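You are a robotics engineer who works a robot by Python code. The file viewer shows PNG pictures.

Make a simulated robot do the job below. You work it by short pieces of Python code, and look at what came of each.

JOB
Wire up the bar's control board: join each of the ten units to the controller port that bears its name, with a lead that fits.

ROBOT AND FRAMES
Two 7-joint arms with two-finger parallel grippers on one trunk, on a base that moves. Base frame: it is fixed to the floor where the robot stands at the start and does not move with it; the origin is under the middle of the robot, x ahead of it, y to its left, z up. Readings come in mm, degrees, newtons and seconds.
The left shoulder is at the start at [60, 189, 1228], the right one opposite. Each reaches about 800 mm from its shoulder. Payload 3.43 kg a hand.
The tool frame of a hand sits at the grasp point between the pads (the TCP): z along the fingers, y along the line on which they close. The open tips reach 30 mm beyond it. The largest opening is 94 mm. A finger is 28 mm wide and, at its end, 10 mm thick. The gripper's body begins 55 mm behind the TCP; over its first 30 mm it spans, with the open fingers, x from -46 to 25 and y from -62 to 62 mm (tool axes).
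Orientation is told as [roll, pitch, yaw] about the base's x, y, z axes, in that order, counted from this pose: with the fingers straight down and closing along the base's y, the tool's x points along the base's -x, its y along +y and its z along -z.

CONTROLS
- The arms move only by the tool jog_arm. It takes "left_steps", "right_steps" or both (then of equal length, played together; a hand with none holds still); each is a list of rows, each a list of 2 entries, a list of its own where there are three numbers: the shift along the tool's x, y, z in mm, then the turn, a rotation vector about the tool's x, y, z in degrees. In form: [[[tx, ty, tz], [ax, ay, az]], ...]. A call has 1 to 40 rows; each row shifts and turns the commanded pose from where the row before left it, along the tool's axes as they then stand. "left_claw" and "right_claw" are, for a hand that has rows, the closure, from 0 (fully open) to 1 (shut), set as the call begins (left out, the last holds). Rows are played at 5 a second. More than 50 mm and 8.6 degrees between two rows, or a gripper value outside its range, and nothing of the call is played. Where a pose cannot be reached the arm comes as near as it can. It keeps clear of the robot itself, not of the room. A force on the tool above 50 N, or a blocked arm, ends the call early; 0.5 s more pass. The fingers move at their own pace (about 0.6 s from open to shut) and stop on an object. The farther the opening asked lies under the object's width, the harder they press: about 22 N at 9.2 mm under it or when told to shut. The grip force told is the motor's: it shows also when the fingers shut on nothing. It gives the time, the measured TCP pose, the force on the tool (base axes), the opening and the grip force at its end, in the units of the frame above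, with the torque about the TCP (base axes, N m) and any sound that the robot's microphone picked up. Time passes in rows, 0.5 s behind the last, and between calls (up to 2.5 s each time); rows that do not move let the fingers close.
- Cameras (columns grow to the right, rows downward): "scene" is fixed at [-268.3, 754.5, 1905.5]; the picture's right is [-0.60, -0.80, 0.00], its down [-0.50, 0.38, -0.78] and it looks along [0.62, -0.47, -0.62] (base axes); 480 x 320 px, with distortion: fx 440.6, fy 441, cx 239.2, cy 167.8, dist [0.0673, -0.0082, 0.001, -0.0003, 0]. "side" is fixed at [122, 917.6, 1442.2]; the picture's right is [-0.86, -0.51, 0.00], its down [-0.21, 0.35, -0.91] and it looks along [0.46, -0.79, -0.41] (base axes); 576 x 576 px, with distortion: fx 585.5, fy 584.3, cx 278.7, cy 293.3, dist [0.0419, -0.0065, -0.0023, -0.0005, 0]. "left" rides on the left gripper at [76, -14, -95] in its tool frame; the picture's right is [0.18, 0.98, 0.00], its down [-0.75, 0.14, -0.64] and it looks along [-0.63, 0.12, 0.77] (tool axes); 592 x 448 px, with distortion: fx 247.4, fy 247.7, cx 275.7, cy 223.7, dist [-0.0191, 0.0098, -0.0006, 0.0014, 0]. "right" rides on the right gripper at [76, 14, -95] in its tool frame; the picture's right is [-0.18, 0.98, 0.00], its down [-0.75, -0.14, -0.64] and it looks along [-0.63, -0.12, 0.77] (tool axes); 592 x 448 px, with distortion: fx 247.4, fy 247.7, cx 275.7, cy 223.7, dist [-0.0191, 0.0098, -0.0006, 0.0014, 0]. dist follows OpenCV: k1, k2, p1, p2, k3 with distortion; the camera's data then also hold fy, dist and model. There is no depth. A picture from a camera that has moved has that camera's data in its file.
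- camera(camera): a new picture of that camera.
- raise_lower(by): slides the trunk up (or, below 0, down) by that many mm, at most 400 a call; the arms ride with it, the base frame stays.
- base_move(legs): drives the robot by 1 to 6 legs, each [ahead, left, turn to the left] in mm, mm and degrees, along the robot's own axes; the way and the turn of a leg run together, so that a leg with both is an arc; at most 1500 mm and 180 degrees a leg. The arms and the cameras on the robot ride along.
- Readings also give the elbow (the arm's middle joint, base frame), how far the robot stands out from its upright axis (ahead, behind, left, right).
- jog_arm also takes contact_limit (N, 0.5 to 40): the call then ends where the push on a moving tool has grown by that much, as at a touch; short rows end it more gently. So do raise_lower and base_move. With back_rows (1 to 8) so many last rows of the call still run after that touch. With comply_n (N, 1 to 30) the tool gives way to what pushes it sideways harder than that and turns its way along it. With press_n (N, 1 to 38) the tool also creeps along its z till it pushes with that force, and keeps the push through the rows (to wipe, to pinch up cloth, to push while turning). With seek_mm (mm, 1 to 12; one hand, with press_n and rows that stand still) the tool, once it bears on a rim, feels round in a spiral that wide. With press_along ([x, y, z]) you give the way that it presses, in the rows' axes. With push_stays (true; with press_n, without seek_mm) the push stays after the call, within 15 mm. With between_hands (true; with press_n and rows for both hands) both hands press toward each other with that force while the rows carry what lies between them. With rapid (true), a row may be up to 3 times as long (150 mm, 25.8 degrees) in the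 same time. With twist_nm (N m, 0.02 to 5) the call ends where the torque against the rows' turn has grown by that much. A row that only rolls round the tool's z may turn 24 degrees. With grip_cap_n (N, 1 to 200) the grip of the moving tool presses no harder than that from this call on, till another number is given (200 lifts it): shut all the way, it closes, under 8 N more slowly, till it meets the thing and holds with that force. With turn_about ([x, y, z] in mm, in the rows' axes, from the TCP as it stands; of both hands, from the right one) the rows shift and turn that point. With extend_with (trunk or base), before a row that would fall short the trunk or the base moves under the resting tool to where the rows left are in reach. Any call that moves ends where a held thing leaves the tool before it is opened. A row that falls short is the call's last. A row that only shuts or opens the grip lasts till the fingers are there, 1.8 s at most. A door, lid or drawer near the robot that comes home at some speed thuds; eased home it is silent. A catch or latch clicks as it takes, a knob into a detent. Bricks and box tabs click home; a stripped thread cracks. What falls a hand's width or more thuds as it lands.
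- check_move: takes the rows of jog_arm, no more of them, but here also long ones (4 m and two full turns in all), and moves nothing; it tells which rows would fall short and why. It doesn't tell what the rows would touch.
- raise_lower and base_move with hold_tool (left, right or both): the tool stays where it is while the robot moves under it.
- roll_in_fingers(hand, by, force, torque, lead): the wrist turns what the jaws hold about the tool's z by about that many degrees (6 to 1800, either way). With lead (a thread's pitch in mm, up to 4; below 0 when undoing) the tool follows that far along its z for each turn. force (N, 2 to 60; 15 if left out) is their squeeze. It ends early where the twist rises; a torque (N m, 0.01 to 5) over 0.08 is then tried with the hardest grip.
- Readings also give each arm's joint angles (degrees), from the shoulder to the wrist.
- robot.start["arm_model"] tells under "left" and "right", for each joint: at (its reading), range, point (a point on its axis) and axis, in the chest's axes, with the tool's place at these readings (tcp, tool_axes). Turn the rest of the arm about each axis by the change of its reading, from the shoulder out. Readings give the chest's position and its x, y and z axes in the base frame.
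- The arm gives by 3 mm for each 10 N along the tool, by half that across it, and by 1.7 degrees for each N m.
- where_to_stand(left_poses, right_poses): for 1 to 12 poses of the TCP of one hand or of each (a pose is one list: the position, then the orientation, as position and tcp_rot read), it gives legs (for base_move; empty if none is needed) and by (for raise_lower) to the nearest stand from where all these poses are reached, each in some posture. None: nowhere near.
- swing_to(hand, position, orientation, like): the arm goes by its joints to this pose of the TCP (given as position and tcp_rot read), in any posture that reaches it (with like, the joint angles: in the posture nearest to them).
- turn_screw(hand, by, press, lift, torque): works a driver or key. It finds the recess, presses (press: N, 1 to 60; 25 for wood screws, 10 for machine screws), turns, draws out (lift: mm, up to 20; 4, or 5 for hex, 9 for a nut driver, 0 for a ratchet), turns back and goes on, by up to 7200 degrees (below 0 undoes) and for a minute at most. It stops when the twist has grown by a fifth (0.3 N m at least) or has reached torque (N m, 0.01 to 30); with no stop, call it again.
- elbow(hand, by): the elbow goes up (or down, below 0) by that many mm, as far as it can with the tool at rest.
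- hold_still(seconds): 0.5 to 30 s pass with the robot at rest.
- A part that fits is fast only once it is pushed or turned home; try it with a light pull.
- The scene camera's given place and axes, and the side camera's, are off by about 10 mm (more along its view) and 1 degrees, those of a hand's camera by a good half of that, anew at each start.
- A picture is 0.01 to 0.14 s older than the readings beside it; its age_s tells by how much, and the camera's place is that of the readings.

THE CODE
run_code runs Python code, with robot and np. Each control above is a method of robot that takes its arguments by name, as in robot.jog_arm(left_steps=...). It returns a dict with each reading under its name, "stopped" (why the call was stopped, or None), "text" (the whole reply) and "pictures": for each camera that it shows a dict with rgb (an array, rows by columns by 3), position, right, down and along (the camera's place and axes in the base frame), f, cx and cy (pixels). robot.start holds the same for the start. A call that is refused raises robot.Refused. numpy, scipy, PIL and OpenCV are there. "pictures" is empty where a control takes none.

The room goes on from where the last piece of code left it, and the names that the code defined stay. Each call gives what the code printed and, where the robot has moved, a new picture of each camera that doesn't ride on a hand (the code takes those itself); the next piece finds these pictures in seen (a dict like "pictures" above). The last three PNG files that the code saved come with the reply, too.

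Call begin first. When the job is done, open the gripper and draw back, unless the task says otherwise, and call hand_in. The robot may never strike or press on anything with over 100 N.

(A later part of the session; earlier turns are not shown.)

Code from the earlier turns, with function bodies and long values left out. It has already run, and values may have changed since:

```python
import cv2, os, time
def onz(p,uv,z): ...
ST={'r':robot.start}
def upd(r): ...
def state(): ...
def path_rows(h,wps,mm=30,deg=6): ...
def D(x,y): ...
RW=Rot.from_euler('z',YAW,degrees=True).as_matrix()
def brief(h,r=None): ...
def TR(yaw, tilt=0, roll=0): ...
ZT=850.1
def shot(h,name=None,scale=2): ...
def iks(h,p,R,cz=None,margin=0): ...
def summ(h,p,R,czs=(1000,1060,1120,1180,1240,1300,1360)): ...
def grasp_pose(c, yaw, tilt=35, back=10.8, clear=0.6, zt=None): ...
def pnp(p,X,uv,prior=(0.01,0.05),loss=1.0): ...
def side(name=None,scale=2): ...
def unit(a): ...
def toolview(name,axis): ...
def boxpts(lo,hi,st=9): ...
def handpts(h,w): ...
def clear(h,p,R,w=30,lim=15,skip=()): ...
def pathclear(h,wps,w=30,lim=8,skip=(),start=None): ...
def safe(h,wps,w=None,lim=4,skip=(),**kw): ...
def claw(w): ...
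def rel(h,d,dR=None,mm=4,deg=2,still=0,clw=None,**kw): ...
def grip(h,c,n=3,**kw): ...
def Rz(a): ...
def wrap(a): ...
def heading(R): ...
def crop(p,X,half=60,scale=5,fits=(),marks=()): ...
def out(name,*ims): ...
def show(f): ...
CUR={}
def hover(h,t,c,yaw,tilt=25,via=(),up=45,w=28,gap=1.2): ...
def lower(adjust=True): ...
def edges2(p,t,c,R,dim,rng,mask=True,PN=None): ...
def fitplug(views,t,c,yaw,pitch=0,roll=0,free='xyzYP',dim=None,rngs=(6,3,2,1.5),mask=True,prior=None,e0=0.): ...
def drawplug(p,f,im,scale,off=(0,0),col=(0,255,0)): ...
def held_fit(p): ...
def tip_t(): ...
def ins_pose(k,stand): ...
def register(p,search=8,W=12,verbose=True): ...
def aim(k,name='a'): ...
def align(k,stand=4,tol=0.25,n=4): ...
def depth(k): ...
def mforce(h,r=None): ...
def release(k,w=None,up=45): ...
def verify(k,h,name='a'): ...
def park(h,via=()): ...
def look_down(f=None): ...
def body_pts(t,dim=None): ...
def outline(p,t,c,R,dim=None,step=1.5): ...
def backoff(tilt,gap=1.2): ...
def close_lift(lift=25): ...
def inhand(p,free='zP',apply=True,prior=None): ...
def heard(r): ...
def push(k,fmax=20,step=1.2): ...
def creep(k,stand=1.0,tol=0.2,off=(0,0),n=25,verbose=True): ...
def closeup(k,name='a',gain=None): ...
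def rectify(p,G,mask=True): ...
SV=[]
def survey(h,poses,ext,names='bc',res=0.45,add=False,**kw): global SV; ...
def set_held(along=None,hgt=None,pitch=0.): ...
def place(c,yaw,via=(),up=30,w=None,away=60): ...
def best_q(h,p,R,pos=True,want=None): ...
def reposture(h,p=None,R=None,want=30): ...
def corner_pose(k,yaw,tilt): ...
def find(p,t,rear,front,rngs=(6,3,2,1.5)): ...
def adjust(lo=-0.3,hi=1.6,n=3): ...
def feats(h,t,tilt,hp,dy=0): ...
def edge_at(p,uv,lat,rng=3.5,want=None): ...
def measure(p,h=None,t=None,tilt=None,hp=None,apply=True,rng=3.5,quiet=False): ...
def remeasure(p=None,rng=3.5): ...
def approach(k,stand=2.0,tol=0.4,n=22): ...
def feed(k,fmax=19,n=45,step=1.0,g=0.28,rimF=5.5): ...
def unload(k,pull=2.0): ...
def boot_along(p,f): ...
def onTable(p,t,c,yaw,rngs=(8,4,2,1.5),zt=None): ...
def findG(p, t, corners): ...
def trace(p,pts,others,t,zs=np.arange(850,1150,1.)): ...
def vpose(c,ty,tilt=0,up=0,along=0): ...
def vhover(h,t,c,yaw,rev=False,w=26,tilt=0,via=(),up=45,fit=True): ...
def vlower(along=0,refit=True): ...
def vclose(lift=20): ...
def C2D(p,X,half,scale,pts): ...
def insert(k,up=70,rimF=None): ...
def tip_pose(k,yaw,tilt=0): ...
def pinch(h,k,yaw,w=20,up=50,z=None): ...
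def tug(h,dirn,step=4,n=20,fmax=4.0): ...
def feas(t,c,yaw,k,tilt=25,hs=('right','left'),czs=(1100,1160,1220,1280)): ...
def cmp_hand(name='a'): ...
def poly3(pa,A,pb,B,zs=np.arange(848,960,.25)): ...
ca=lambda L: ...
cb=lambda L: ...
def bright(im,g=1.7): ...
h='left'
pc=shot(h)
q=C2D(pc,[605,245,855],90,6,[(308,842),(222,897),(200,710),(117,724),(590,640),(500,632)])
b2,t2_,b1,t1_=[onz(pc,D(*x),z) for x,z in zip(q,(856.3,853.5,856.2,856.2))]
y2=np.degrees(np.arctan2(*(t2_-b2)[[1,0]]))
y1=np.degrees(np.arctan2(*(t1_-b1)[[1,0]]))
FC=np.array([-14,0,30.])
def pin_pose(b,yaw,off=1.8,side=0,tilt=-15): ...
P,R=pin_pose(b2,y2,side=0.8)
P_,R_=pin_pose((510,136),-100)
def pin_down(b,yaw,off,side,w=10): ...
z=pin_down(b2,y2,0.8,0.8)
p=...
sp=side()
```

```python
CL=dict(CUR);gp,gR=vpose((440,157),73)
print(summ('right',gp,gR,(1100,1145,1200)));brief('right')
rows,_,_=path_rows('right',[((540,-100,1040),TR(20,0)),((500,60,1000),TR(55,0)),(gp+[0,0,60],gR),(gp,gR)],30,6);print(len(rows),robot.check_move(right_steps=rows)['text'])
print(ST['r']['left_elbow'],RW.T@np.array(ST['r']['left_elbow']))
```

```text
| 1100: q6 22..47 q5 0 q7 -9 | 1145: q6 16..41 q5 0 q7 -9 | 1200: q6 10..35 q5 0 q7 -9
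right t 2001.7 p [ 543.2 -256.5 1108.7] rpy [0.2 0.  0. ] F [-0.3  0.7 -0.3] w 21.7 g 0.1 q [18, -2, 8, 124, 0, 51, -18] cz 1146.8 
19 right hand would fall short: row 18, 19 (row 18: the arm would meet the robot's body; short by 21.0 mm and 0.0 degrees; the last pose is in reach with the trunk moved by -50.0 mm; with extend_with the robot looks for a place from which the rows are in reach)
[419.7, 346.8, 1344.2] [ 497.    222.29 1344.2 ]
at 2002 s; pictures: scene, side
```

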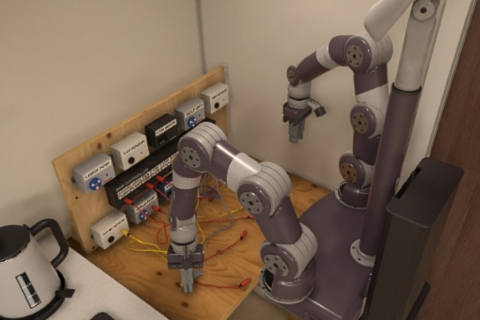

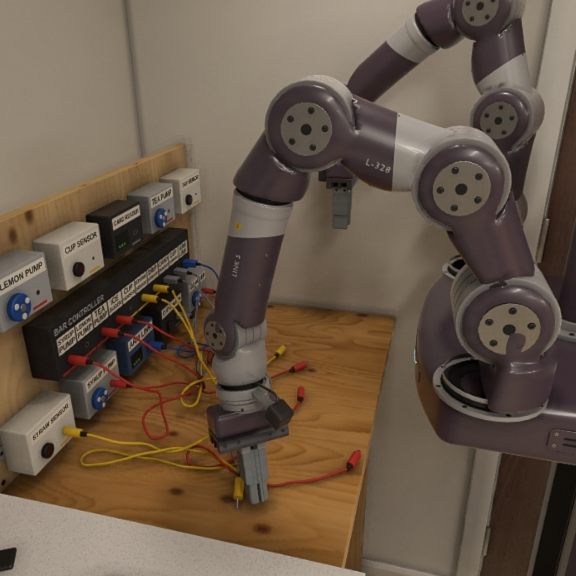

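```python
def chk(hh,wps):
    rows,_,_=path_rows(hh,wps,40,8);return robot.check_move(**{hh+'_steps':rows})['text'][:200]
via=[((540,-100,1040),TR(20,0)),((500,60,1000),TR(55,0))]
for name,(k,yaw,tilt,roll) in dict(roll6=((440,157),73,0,6),rollm6=((440,157),73,0,-6),tilt10=((440,157),73,10,0),tilt20=((440,157),73,20,0),cable=((462,194),45,0,0),cable2=((462,194),45,10,0),cable3=((475,205),40,0,0)).items():
    R=TR(yaw,tilt,roll);P=np.array([k[0],k[1],ZT+14*np.sin(np.radians(abs(tilt)))])-R@[0,0,30.];print(name,R[:,2].round(2),chk('right',via+[(P+[0,0,60],R),(P,R)]))
```

```text
roll6 [-0.1   0.03 -0.99] every row is in reach
rollm6 [ 0.1  -0.03 -0.99] right hand would fall short: row 14, 15, 16 (row 14: the arm would meet the robot's body; short by 14.0 mm and 2.0 degrees; no clear posture reaches the last pose from here; it does with the base -71.
tilt10 [ 0.05  0.17 -0.98] right hand would fall short: row 14, 15, 16 (row 14: the arm would meet the robot's body; short by 12.0 mm and 2.0 degrees; the last pose is in reach with the trunk moved by 50.0 mm; with extend_with 
tilt20 [ 0.1   0.33 -0.94] right hand would fall short: row 14, 15, 16 (row 14: the arm would meet the robot's body; short by 31.0 mm and 7.0 degrees; the last pose is in reach with the trunk moved by -150.0 mm; with extend_wit
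cable [ 0.  0. -1.] right hand would fall short: row 15, 16 (row 15: the arm would meet the robot's body; short by 28.0 mm and 0.0 degrees; the last pose is in reach with the trunk moved by 50.0 mm; with extend_with the 
cable2 [ 0.12  0.12 -0.98] right hand would fall short: row 14, 15, 16 (row 14: the arm would meet the robot's body; short by 35.0 mm and 3.0 degrees; the last pose is in reach with the trunk moved by 50.0 mm; with extend_with 
cable3 [ 0.  0. -1.] right hand would fall short: row 15, 16 (row 15: the arm would meet the robot's body; short by 15.0 mm and 0.0 degrees; the last pose is in reach with the trunk moved by -50.0 mm; with extend_with the
at 2002 s; pictures: scene, side
```

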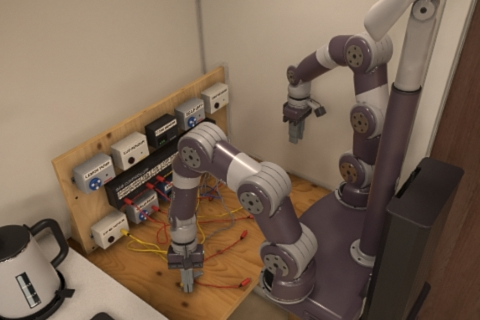

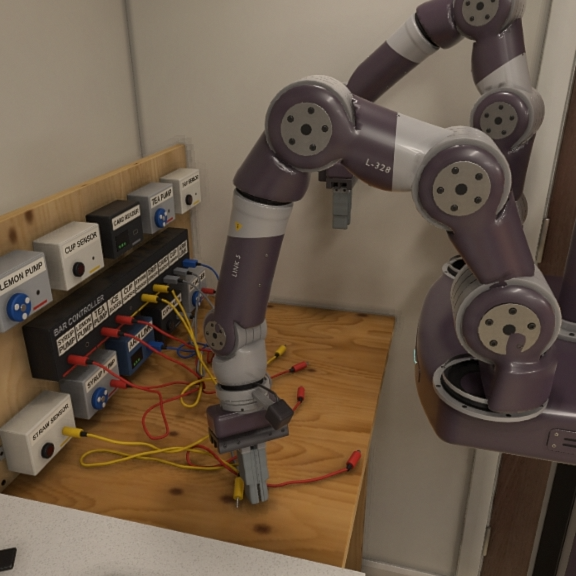

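```python
def lean(k,yaw,tilt=-4,roll=6):
    R=TR(yaw,tilt,roll);return np.array([k[0],k[1],ZT+3.0])-R@[0,0,30.],R
P,R=lean((441,157),73)
safe('right',via+[(P+[0,0,45],R)],claw=claw(26));state();p=shot('right','b');fr=onTable(p,'R',(441,157),-107);print(show(fr));out('a',crop(p,[441,157,856],70,5,[fr]))
```

```text
right t 2006.3 p [442.1 156.4 928.2] rpy [ 6.   4.2 73. ] F [-0.4 -0.1  0.3] w 25.8 g 0.1 q [-61, 32, 19, 102, 9, 33, -20] cz 1145.7 
c [443.3 160.6 856.2] yaw -115.7 pitch 0.0 rms 0.79 n [(765, 0.34)]
at 2007 s; pictures: scene, side, b.png, a.png
```

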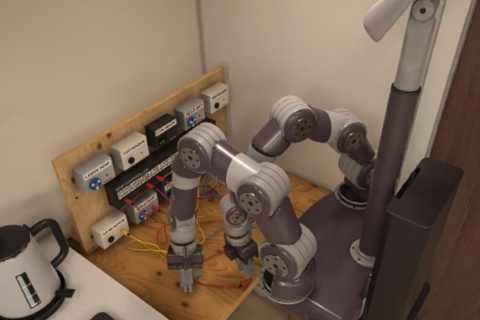

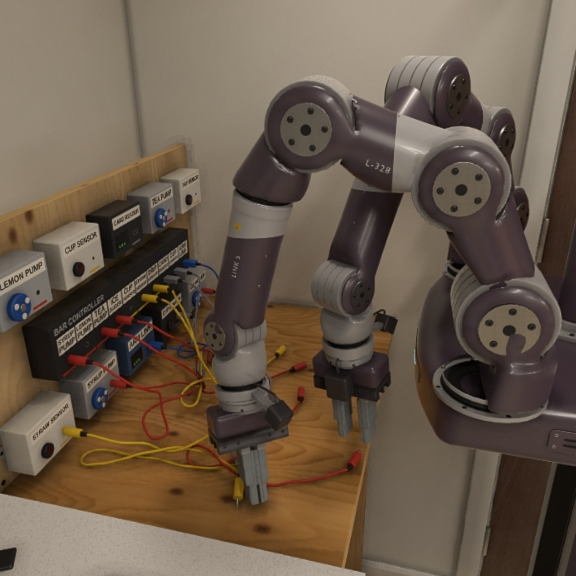

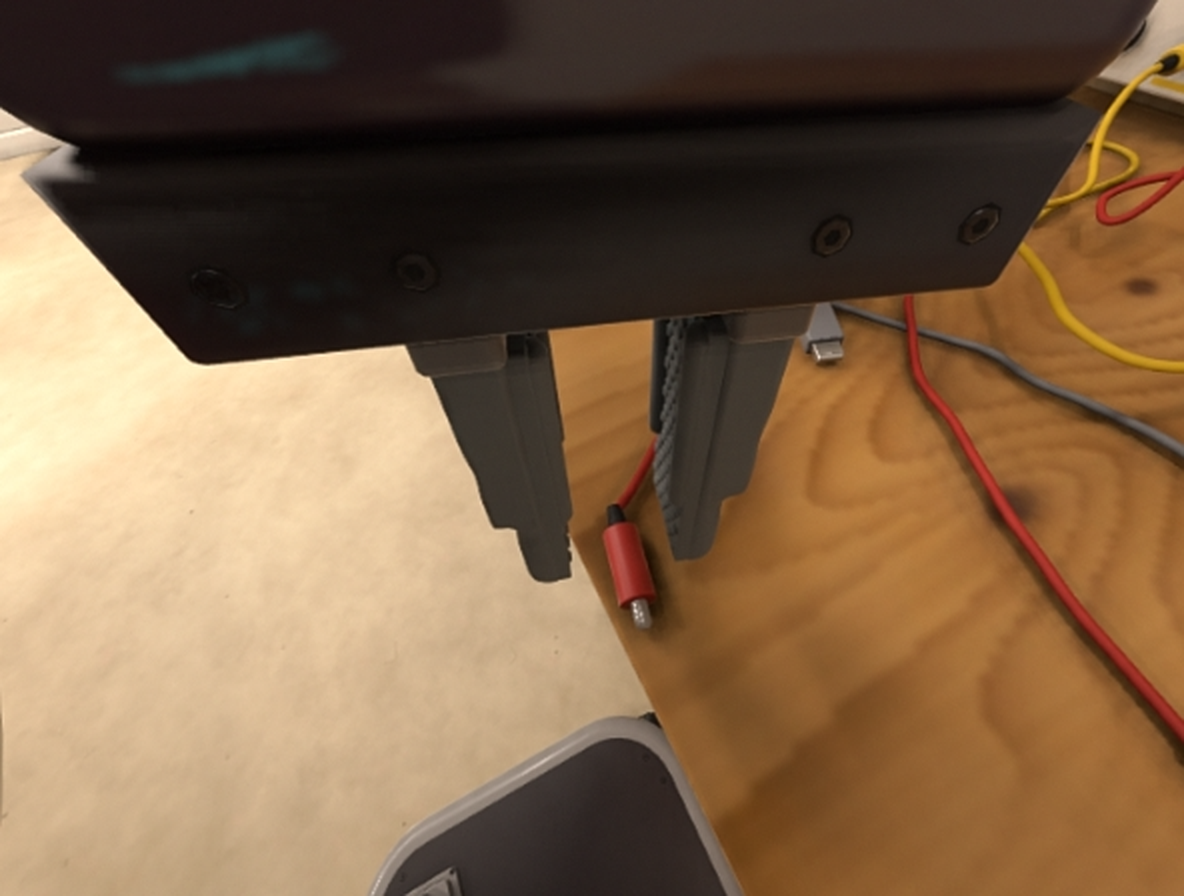

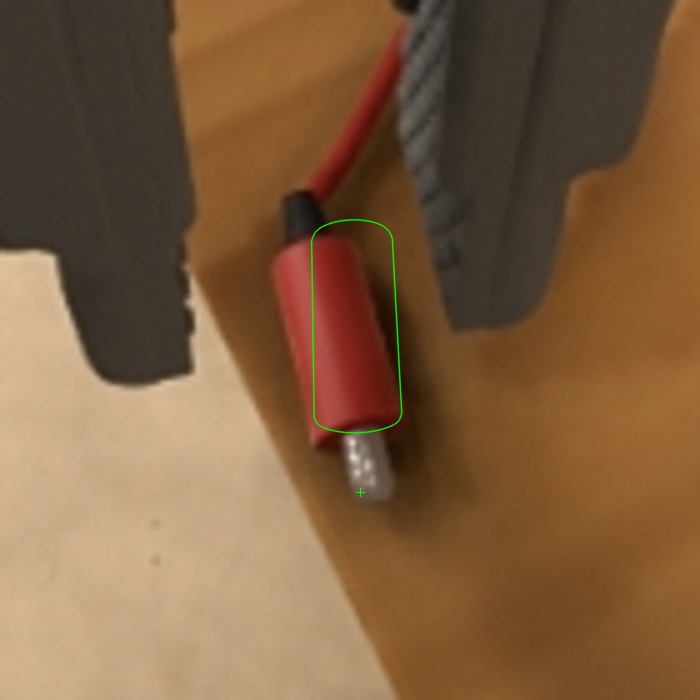

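```python
a=onz(p,D(620,532),856.2);b=onz(p,D(637,602),856.2);c=(a+b)/2;y=np.degrees(np.arctan2(*(b-a)[[1,0]]));print(c,y)
hr='right';P,R=lean(c[:2]+np.array([0.8,-1]),wrap(y+180));d=P-p['tp'];rel(hr,d+[0,0,15],R@p['tR'].T,mm=8);state();p=shot(hr);d=P-p['tp'];rel(hr,[d[0],d[1],0])
r=rel(hr,[0,0,d[2]+4],mm=3,contact_limit=3)
if not r['stopped']: r=rel(hr,[0,0,-8],mm=0.7,contact_limit=2.5)
brief(hr);state();p=shot(hr);print('tip z',(p['tp']+p['tR']@[0,0,30]-[0,0,ZT]).round(1));out('a',crop(p,c,60,6))
```

```text
[439.63 159.09 856.2 ] -103.99533749169953
right t 2012.7 p [446.6 159.7 883.3] rpy [ 6.   3.8 75.9] F [-0.3 -0.2  0.4] w 25.8 g 0.0 q [-61, 38, 21, 98, 10, 28, -24] cz 1145.7 STOP: stopped in row 10 (right hand): the force on the tool changed by as much as was asked; the commanded pose now lies on the row's line, as far along as the tool got
tip z [443.1 158.3   2.8]
at 2013 s; pictures: scene, side, a.png
```

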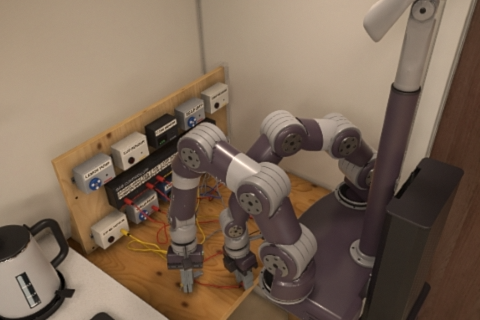

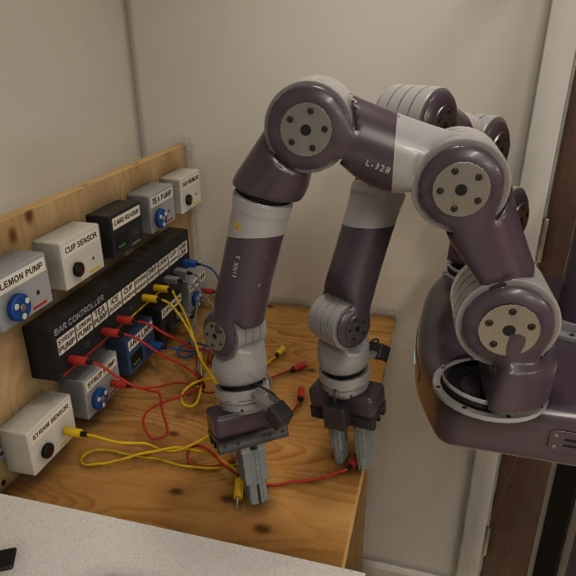

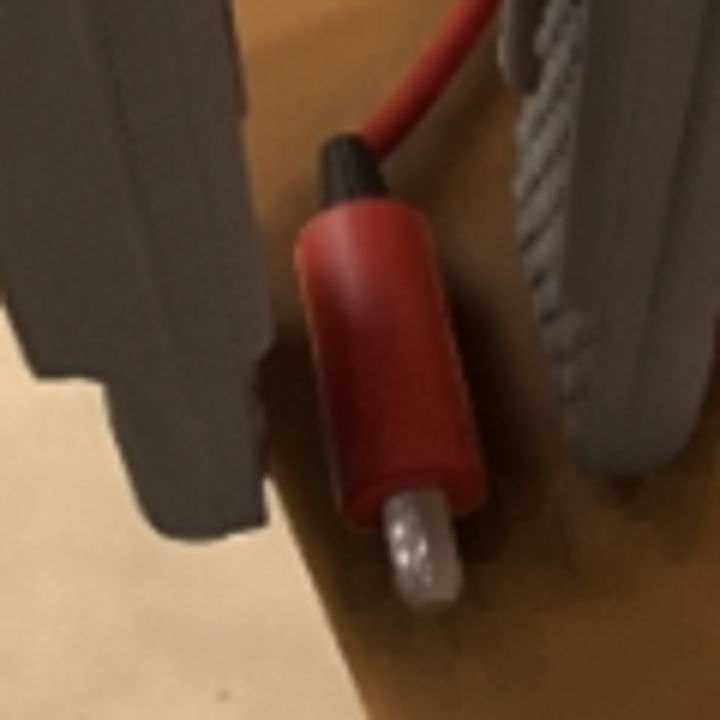

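```python
grip(hr,1.0,6);brief(hr);assert ST['r']['right_width']>10.5
rel(hr,[0,0,10],mm=2,contact_limit=3)
P,R=lean((488,108),70,0,0);safe(hr,[(P+[0,0,10],R)],contact_limit=3,lim=2)
r=rel(hr,[0,0,-14],mm=1,contact_limit=2.5);brief(hr);grip(hr,claw(24),5);rel(hr,[0,0,20],mm=4,contact_limit=4)
safe(hr,[((500,100,990),TR(60,0))]);state();p=shot(hr,'b')
safe(hr,[((540,-100,1060),TR(20,0)),((545,-250,1100),TR(0,0))])
```

```text
right t 2014.9 p [446.8 160.1 883.5] rpy [ 6.1  3.9 75.9] F [1.3 0.4 0.9] w 11.6 g 22.2 q [-61, 38, 21, 98, 10, 28, -24] cz 1145.7 
right t 2019.6 p [489.  105.3 893. ] rpy [-0.1  0.  70.1] F [ 0.5 -0.8  0. ] w 11.5 g 22.5 q [-53, 31, 25, 107, 0, 18, -17] cz 1145.7 
right t 2022.8 p [487.8 108.4 883.7] rpy [-0.1  0.  70.1] F [-0.2 -0.  -0.1] w 11.5 g 22.0 q [-53, 32, 25, 106, 0, 17, -17] cz 1145.7 STOP: stopped in row 12 (right hand): the force on the tool changed by as much as was asked; the commanded pose now lies on the row's line, as far along as the tool got
right t 2026.8 p [501.1 100.5 990.2] rpy [ 0.2  0.1 59.7] F [ 0.3 -0.6  0. ] w 23.7 g 0.1 q [-51, 19, 18, 110, 0, 33, -9] cz 1145.7 
right t 2031.2 p [ 547.5 -251.6 1099.7] rpy [-0.1 -0.4  0.4] F [-0.   0.7 -0.2] w 23.7 g 0.0 q [16, -3, 12, 122, 0, 48, -17] cz 1146.5
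at 2031 s; pictures: scene, side, b.png
```

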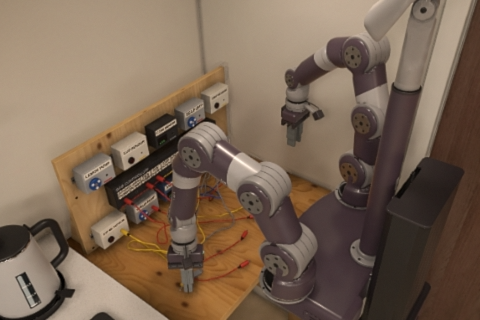

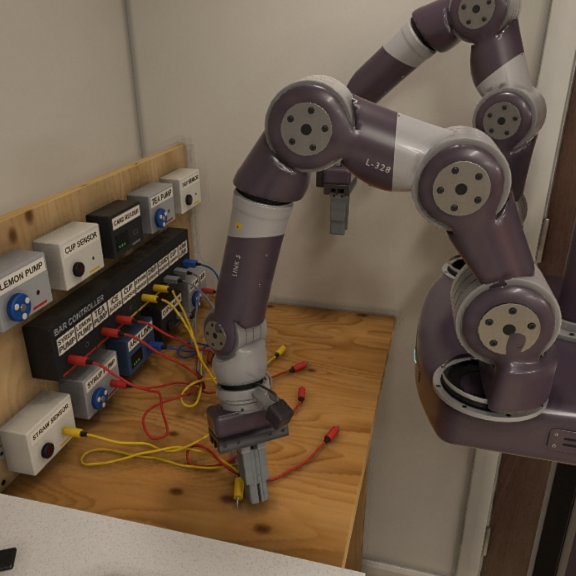

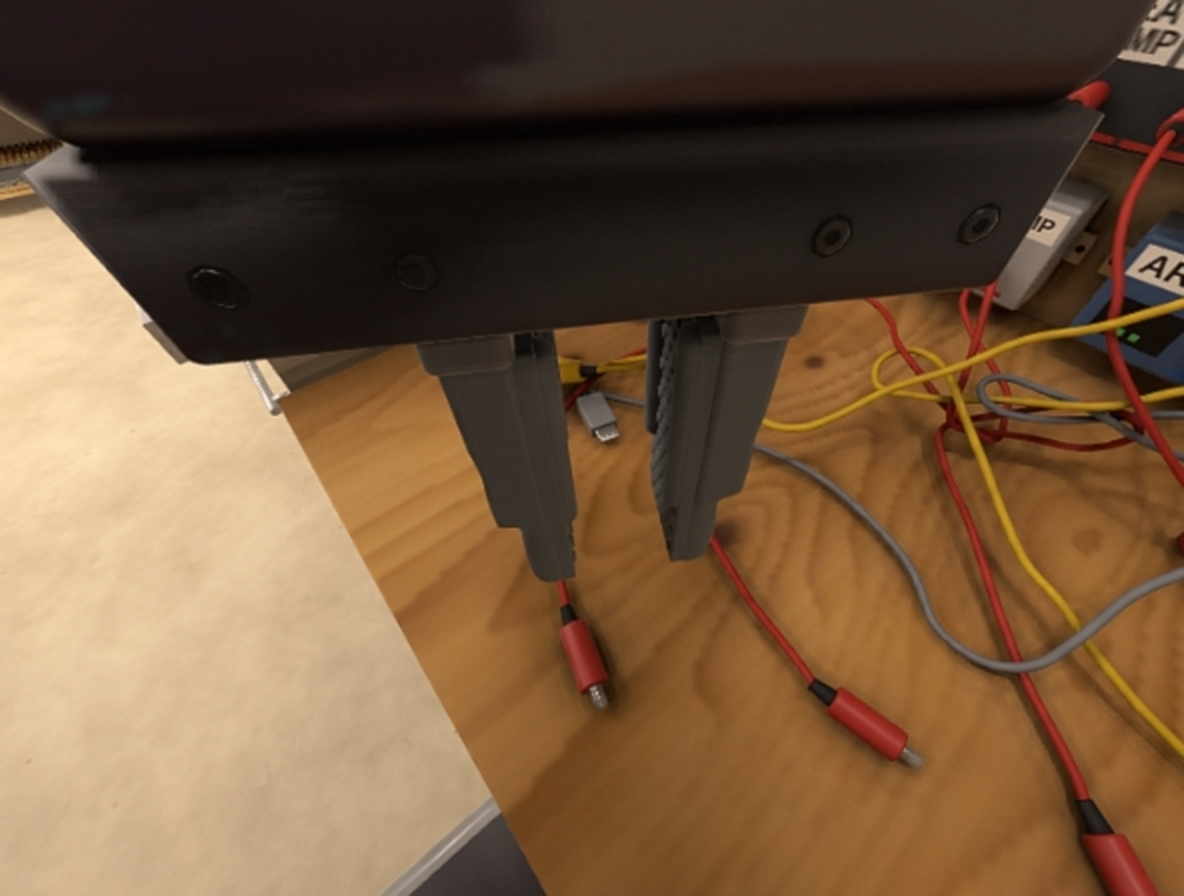

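```python
h='left'
def pp_(b,yaw,up):
    P,R=pin_pose(b,yaw,off=0);return P+[0,0,up],R
rel(h,[0,0,14],mm=2,contact_limit=3)
safe(h,[pp_((540,240),172,25),pp_((522,195),218,25)],contact_limit=3,mm=8);state();sp=side();out('a',crop(sp,[590,200,855],130,4));print(mforce(h))
```

```text
left t 2037.3 p [516.  190.4 907.1] rpy [-0.2 15.  38. ] F [ 0.5 -0.4 -0.7] w 2.2 g 21.9 q [4, 17, 37, 116, 21, 24, 14] cz 1146.5 
[ 0.26 -0.25 -0.51]
at 2038 s; pictures: scene, side, a.png
```

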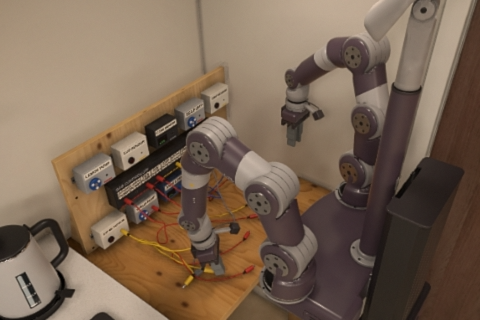

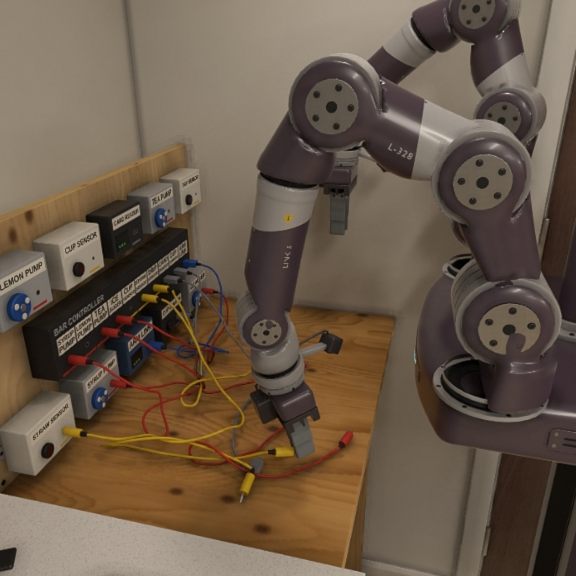

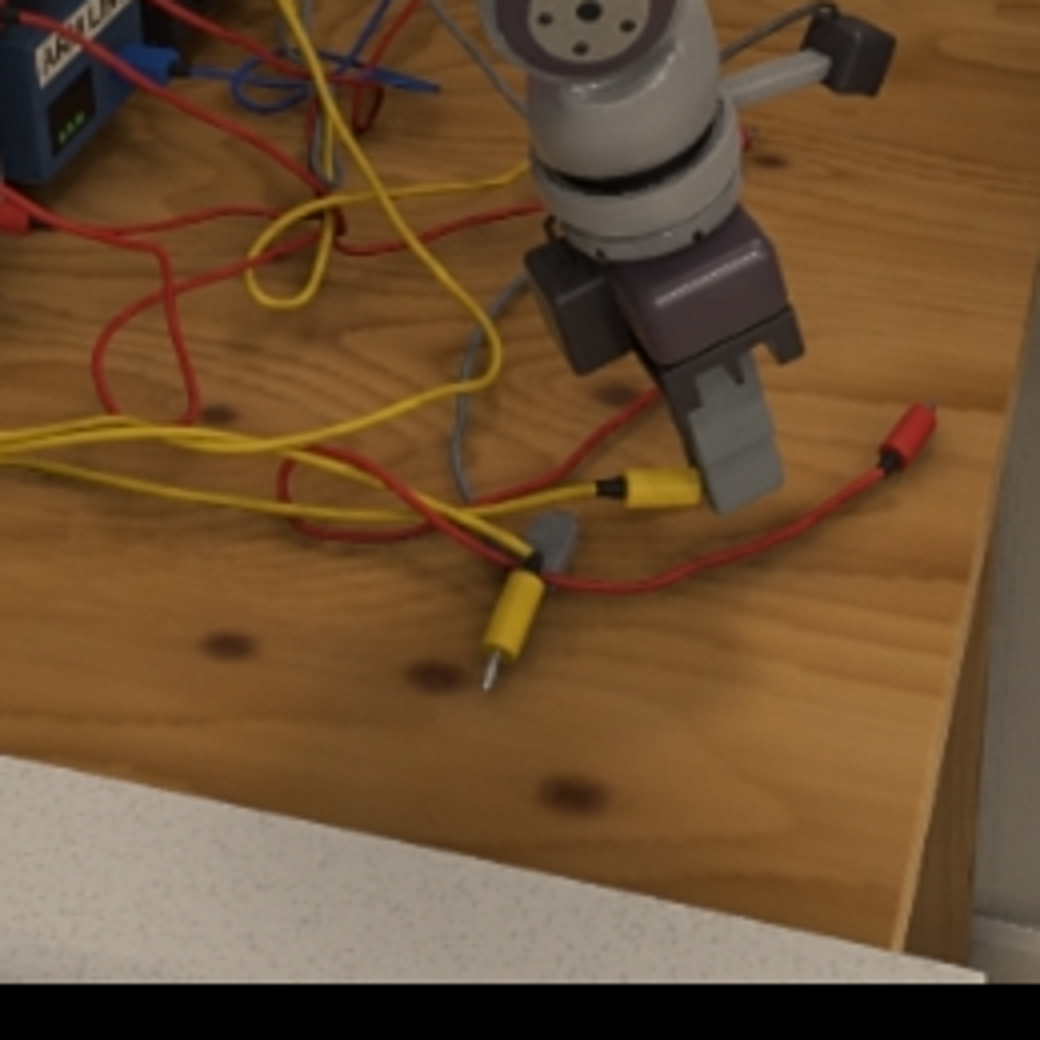

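```python
def redplug(near):
    sp=side();im=sp['rgb'].astype(float);m=((im[...,0]>2.3*im[...,1])&(im[...,0]>90)).astype(np.uint8);m=cv2.erode(m,np.ones((4,4),np.uint8))
    n,lab,st,ce=cv2.connectedComponentsWithStats(m);X=[onz(sp,c,857) for c in ce[1:]];X=sorted(X,key=lambda x:np.linalg.norm(x[:2]-near));return X[0][:2].round(0)
rp=redplug(np.array([455,110]));print(rp)
for b,y in [((527,178),228),((531,162),238),((534,146),248),((536,132),255)]:
    safe(h,[pp_(b,y,22)],contact_limit=3,mm=6,quiet=True);state();rp=redplug(rp);print(b,rp)
    if rp[0]<446: break
sp=side();out('a',crop(sp,[590,200,855],130,4))
```

```text
[459. 113.]
(527, 178) [458. 113.]
(531, 162) [458. 113.]
(534, 146) [454. 115.]
(536, 132) [452. 116.]
at 2046 s; pictures: scene, side, a.png
```

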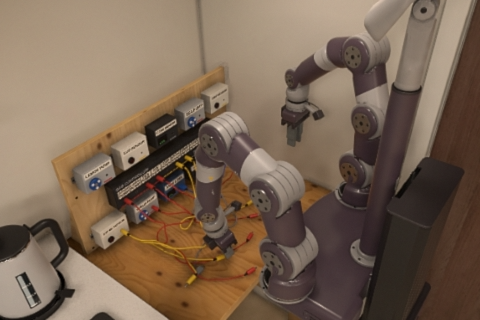

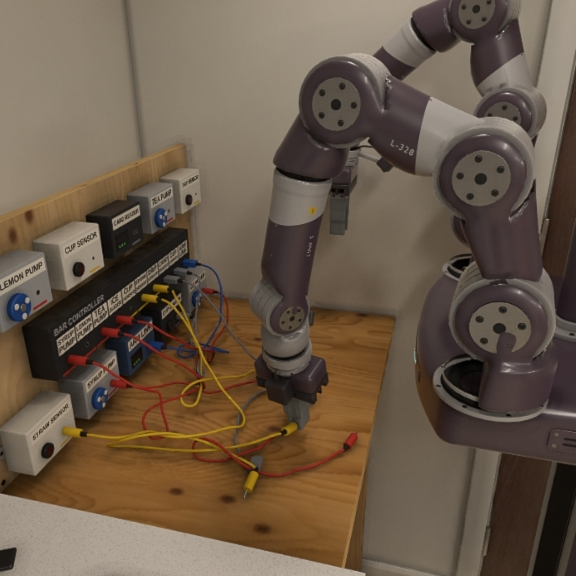

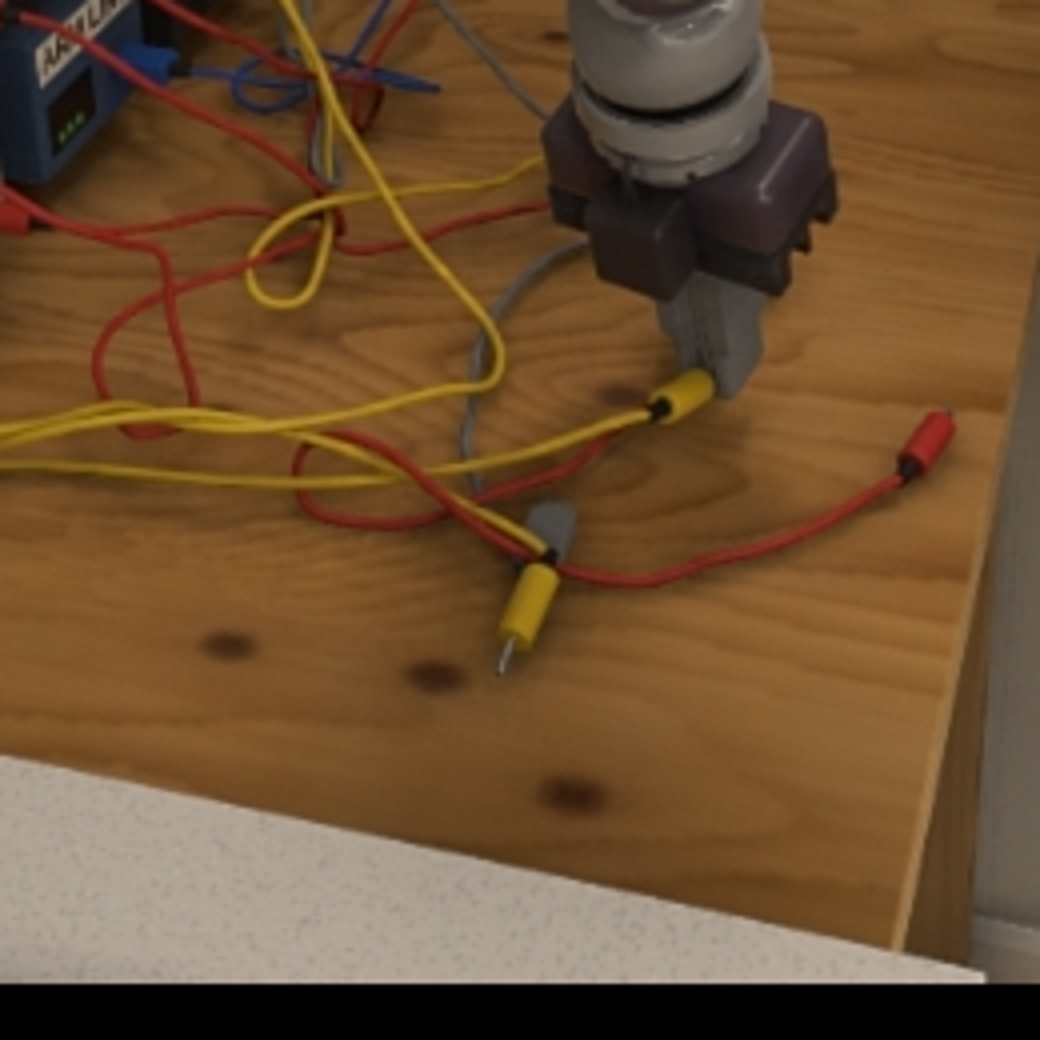

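```python
safe(h,[pp_((534,132),255,7)],contact_limit=3,mm=4,quiet=True,lim=2);r=rel(h,[0,0,-10],mm=1,contact_limit=2.5);brief(h)
grip(h,claw(12),5);rel(h,[0,0,20],mm=4,contact_limit=4);rel(h,[0,0,40],mm=8);state();print(redplug(rp))
survey(h,[((545,150,1010),TR(20,-3)),((620,215,990),TR(0,0))],(420,820,-20,340),names='cb',res=0.4)
```

```text
left t 2049.4 p [532.2 127.2 883.1] rpy [-0.2 15.1 75.2] F [ 0.3 -0.1 -0.3] w 2.2 g 21.9 q [-6, 14, 48, 110, 57, 18, 25] cz 1146.5 STOP: stopped in row 9 (left hand): the force on the tool changed by as much as was asked; the commanded pose now lies on the row's line, as far along as the tool got
[452. 116.]
[769, 770]
left t 2058.8 p [621.  215.7 992.4] rpy [ 0.   0.1 -0.5] F [-0.4  0.4 -0.3] w 93.5 g 0.1 q [2, 16, 20, 111, 0, 33, -2] cz 1146.5
at 2059 s; pictures: scene, side, c.png, b.png, a.png
```

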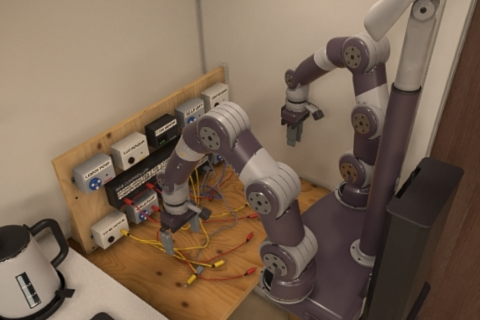

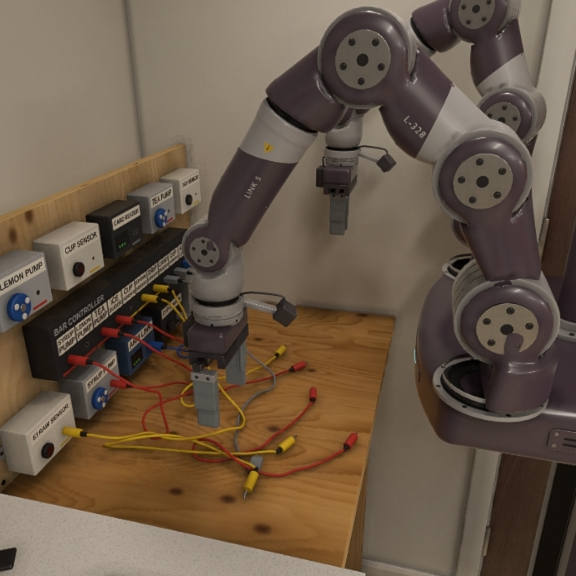

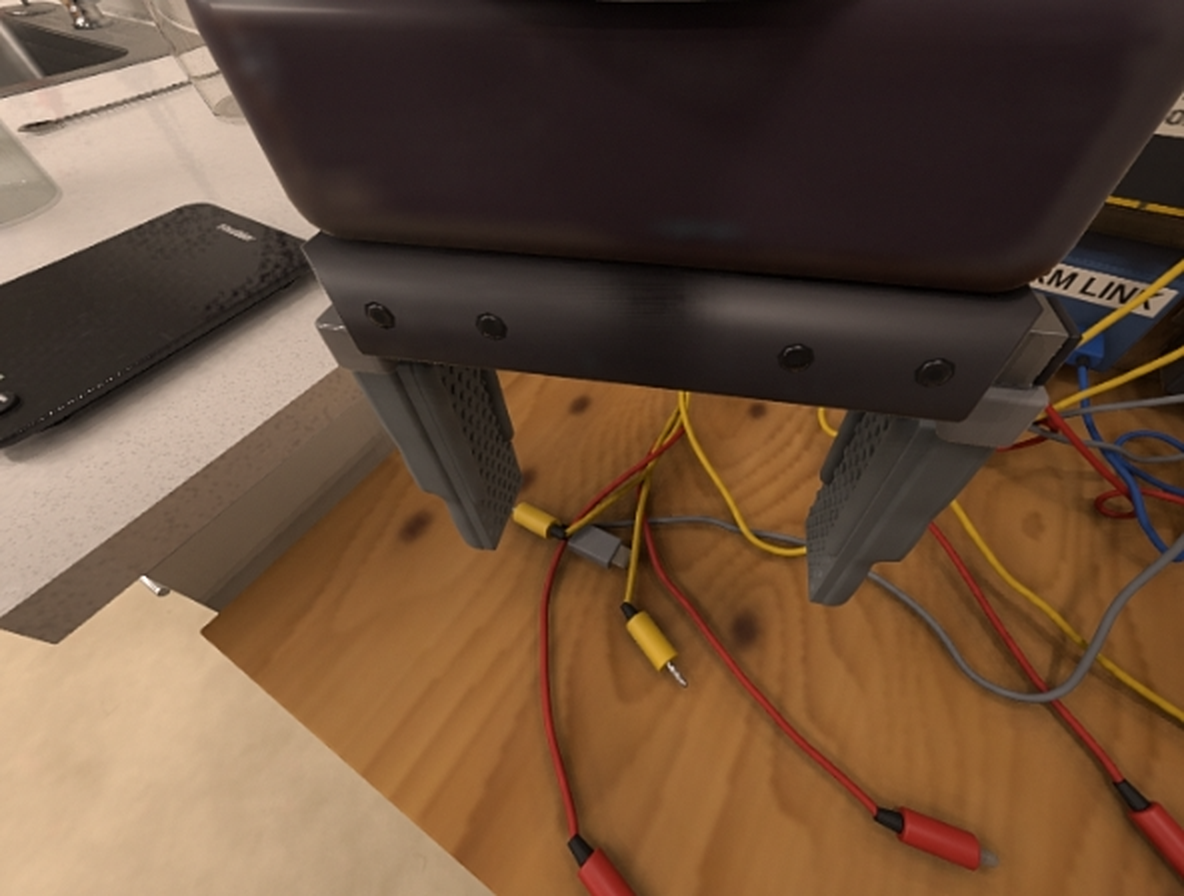

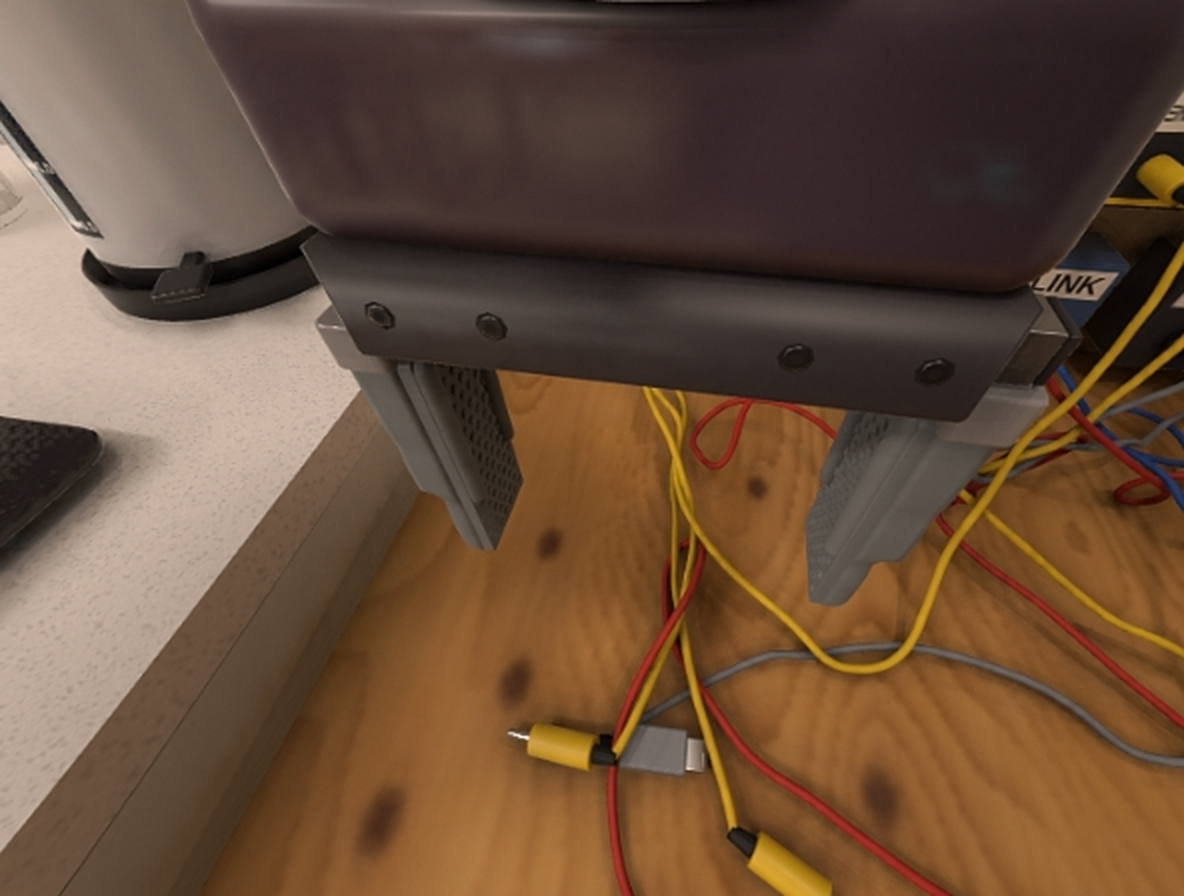

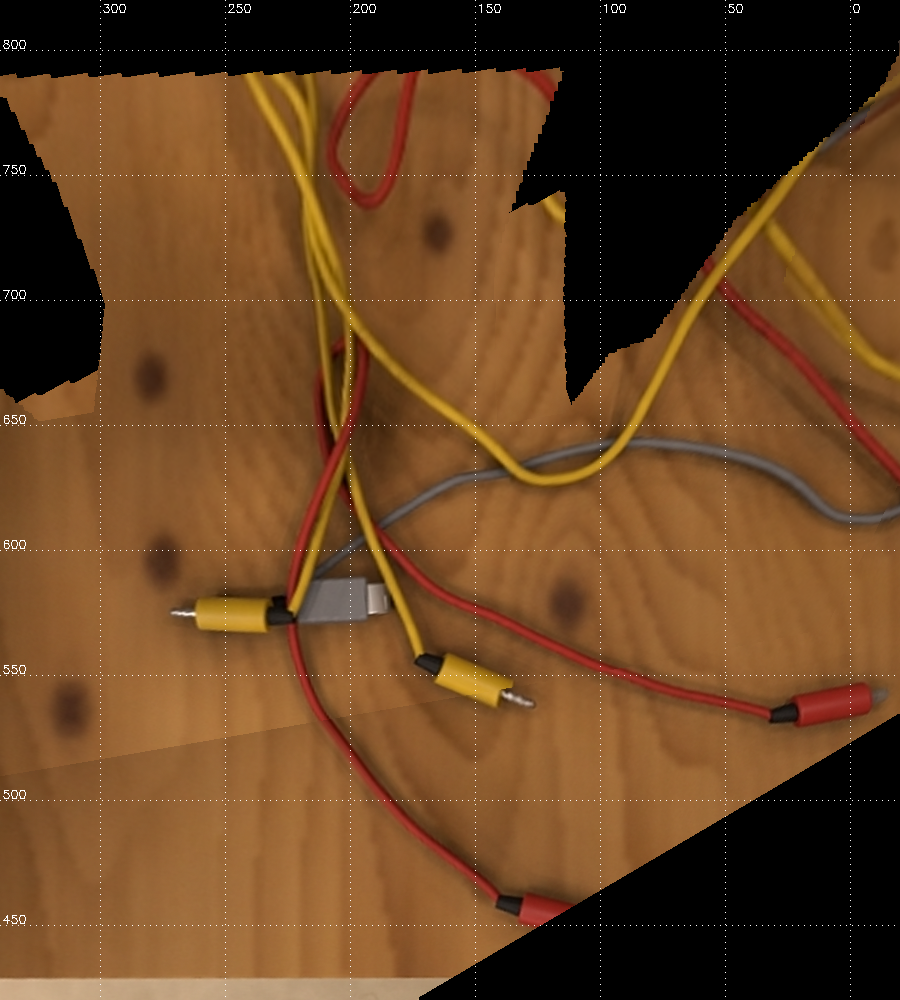

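```python
p=SV[1];b1=onz(p,D(530,738),856.0);t1_=onz(p,D(509,734),852.5);y1=np.degrees(np.arctan2(*(t1_-b1)[[1,0]]));print(b1,t1_,y1)
feas('R',(452,116),-108,'c1',tilt=30,hs=('left',))
y1=90;P,R=pin_pose(b1,y1);print(summ(h,P,R,(1100,1140,1180)),clear(h,P+[0,0,1],R,10))
safe(h,[((600,250,990),TR(-60,-10)),(P+[0,0,60],R),(P+[0,0,25],R)],claw=claw(26));state();p=shot(h,'b');out('a',bright(crop(p,b1,60,7,marks=[b1,t1_]),1.3))
```

```text
[574.3  260.81 856.  ] [574.66 271.28 852.5 ] 88.0104086010481
left grasp  | 1100: q6 28..37 q5 52 q7 -162 | 1160: q6 27..35 q5 84 q7 148 | 1220: q6 27..30 q5 96 q7 145 | 1280: q6 27..31 q5 99 q7 142 []
left c1  | 1100: q6 22..49 q5 -3 q7 7 | 1160: q6 13..42 q5 -4 q7 8 | 1220: q6 6..34 q5 -6 q7 10 | 1280: q6 2..27 q5 -10 q7 14 [(1.4, 'finger', 'ctrl'), (10.5, 'block', 'lenst1')]
 | 1100: q6 17..35 q5 -36 q7 -58 | 1140: q6 15..32 q5 -43 q7 -51 | 1180: q6 14..27 q5 -55 q7 -38 [(1.1, 'finger', 'table')]
left t 2063.0 p [572.2 267.8 904.9] rpy [  0.2  15.1 -89.9] F [-0.2  0.7 -0.2] w 26.4 g 0.0 q [2, 17, 38, 112, -52, 19, -42] cz 1146.6
at 2063 s; pictures: scene, side, b.png, a.png
```

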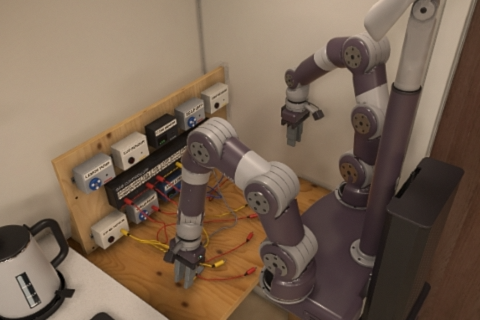

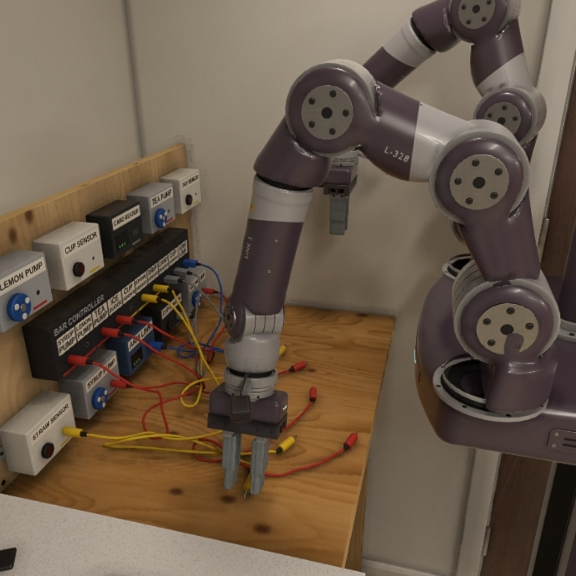

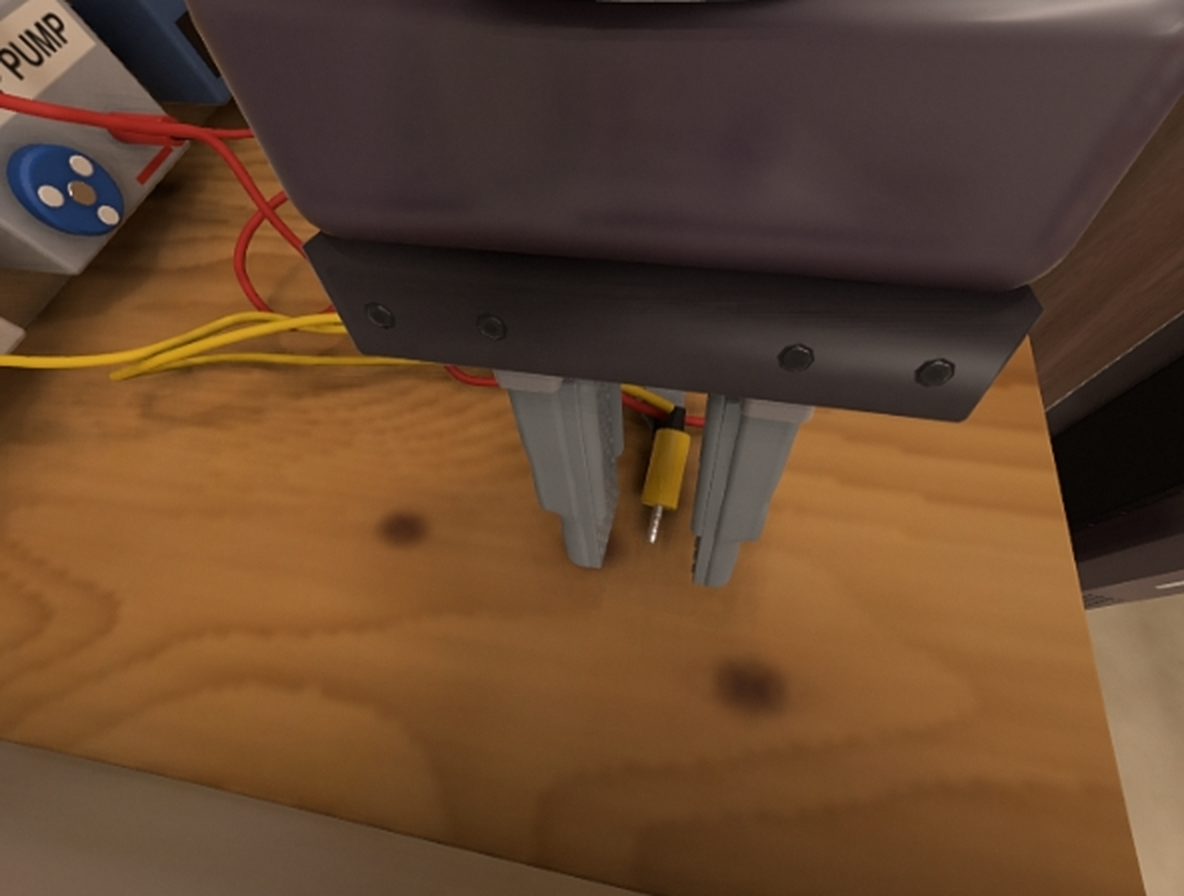

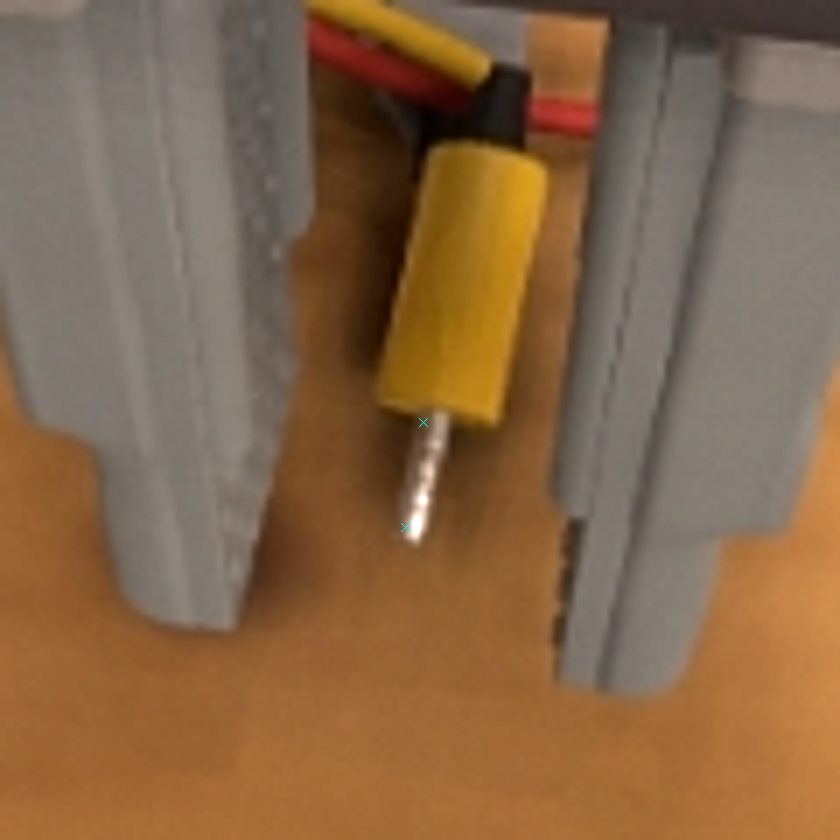

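```python
q=C2D(p,b1,60,7,[(440,412)]);b1=onz(p,D(*q[0]),856.0);print(b1)
rel(h,[0,0,0],Rz(-5));z=pin_down(b1,85,1.8,0,w=12);assert z<1.5
grip(h,1.0,6);brief(h);assert 1.5<ST['r']['left_width']<3
rel(h,[0,0,16],mm=2,contact_limit=3);state();rp=redplug(rp);print(rp)
for tip,y in [((572,221),115),((571,217),145),((570,211),180),((569,204),210)]:
    b=np.array(tip)+37*Rz(y)[:2,0];safe(h,[pp_(b,y,20)],contact_limit=3,mm=6,quiet=True);state();rp=redplug(rp);print(b.round(),rp)
    if rp[0]<444: break
sp=side();out('a',crop(sp,[590,200,855],130,4))
```

```text
[572.68 259.47 856.  ]
left t 2072.2 p [573.2 264.1 882.7] rpy [  0.2  14.8 -94.9] F [1.9 1.  2. ] w 12.6 g 0.0 q [2, 17, 45, 107, -60, 17, -38] cz 1146.6 STOP: stopped in row 6 (left hand): the force on the tool changed by as much as was asked; the commanded pose now lies on the row's line, as far along as the tool got
corner z 0.2 [-0.4 -0.6  0.2]
left t 2074.4 p [572.8 265.3 882.6] rpy [  0.1  14.7 -94.9] F [-0.3  0.1  0.5] w 2.2 g 21.9 q [2, 17, 45, 107, -60, 17, -38] cz 1146.5 
[447. 116.]
[556. 255.] [450. 116.]
[541. 238.] [452. 116.]
[533. 211.] [438. 118.]
at 2083 s; pictures: scene, side, a.png
```

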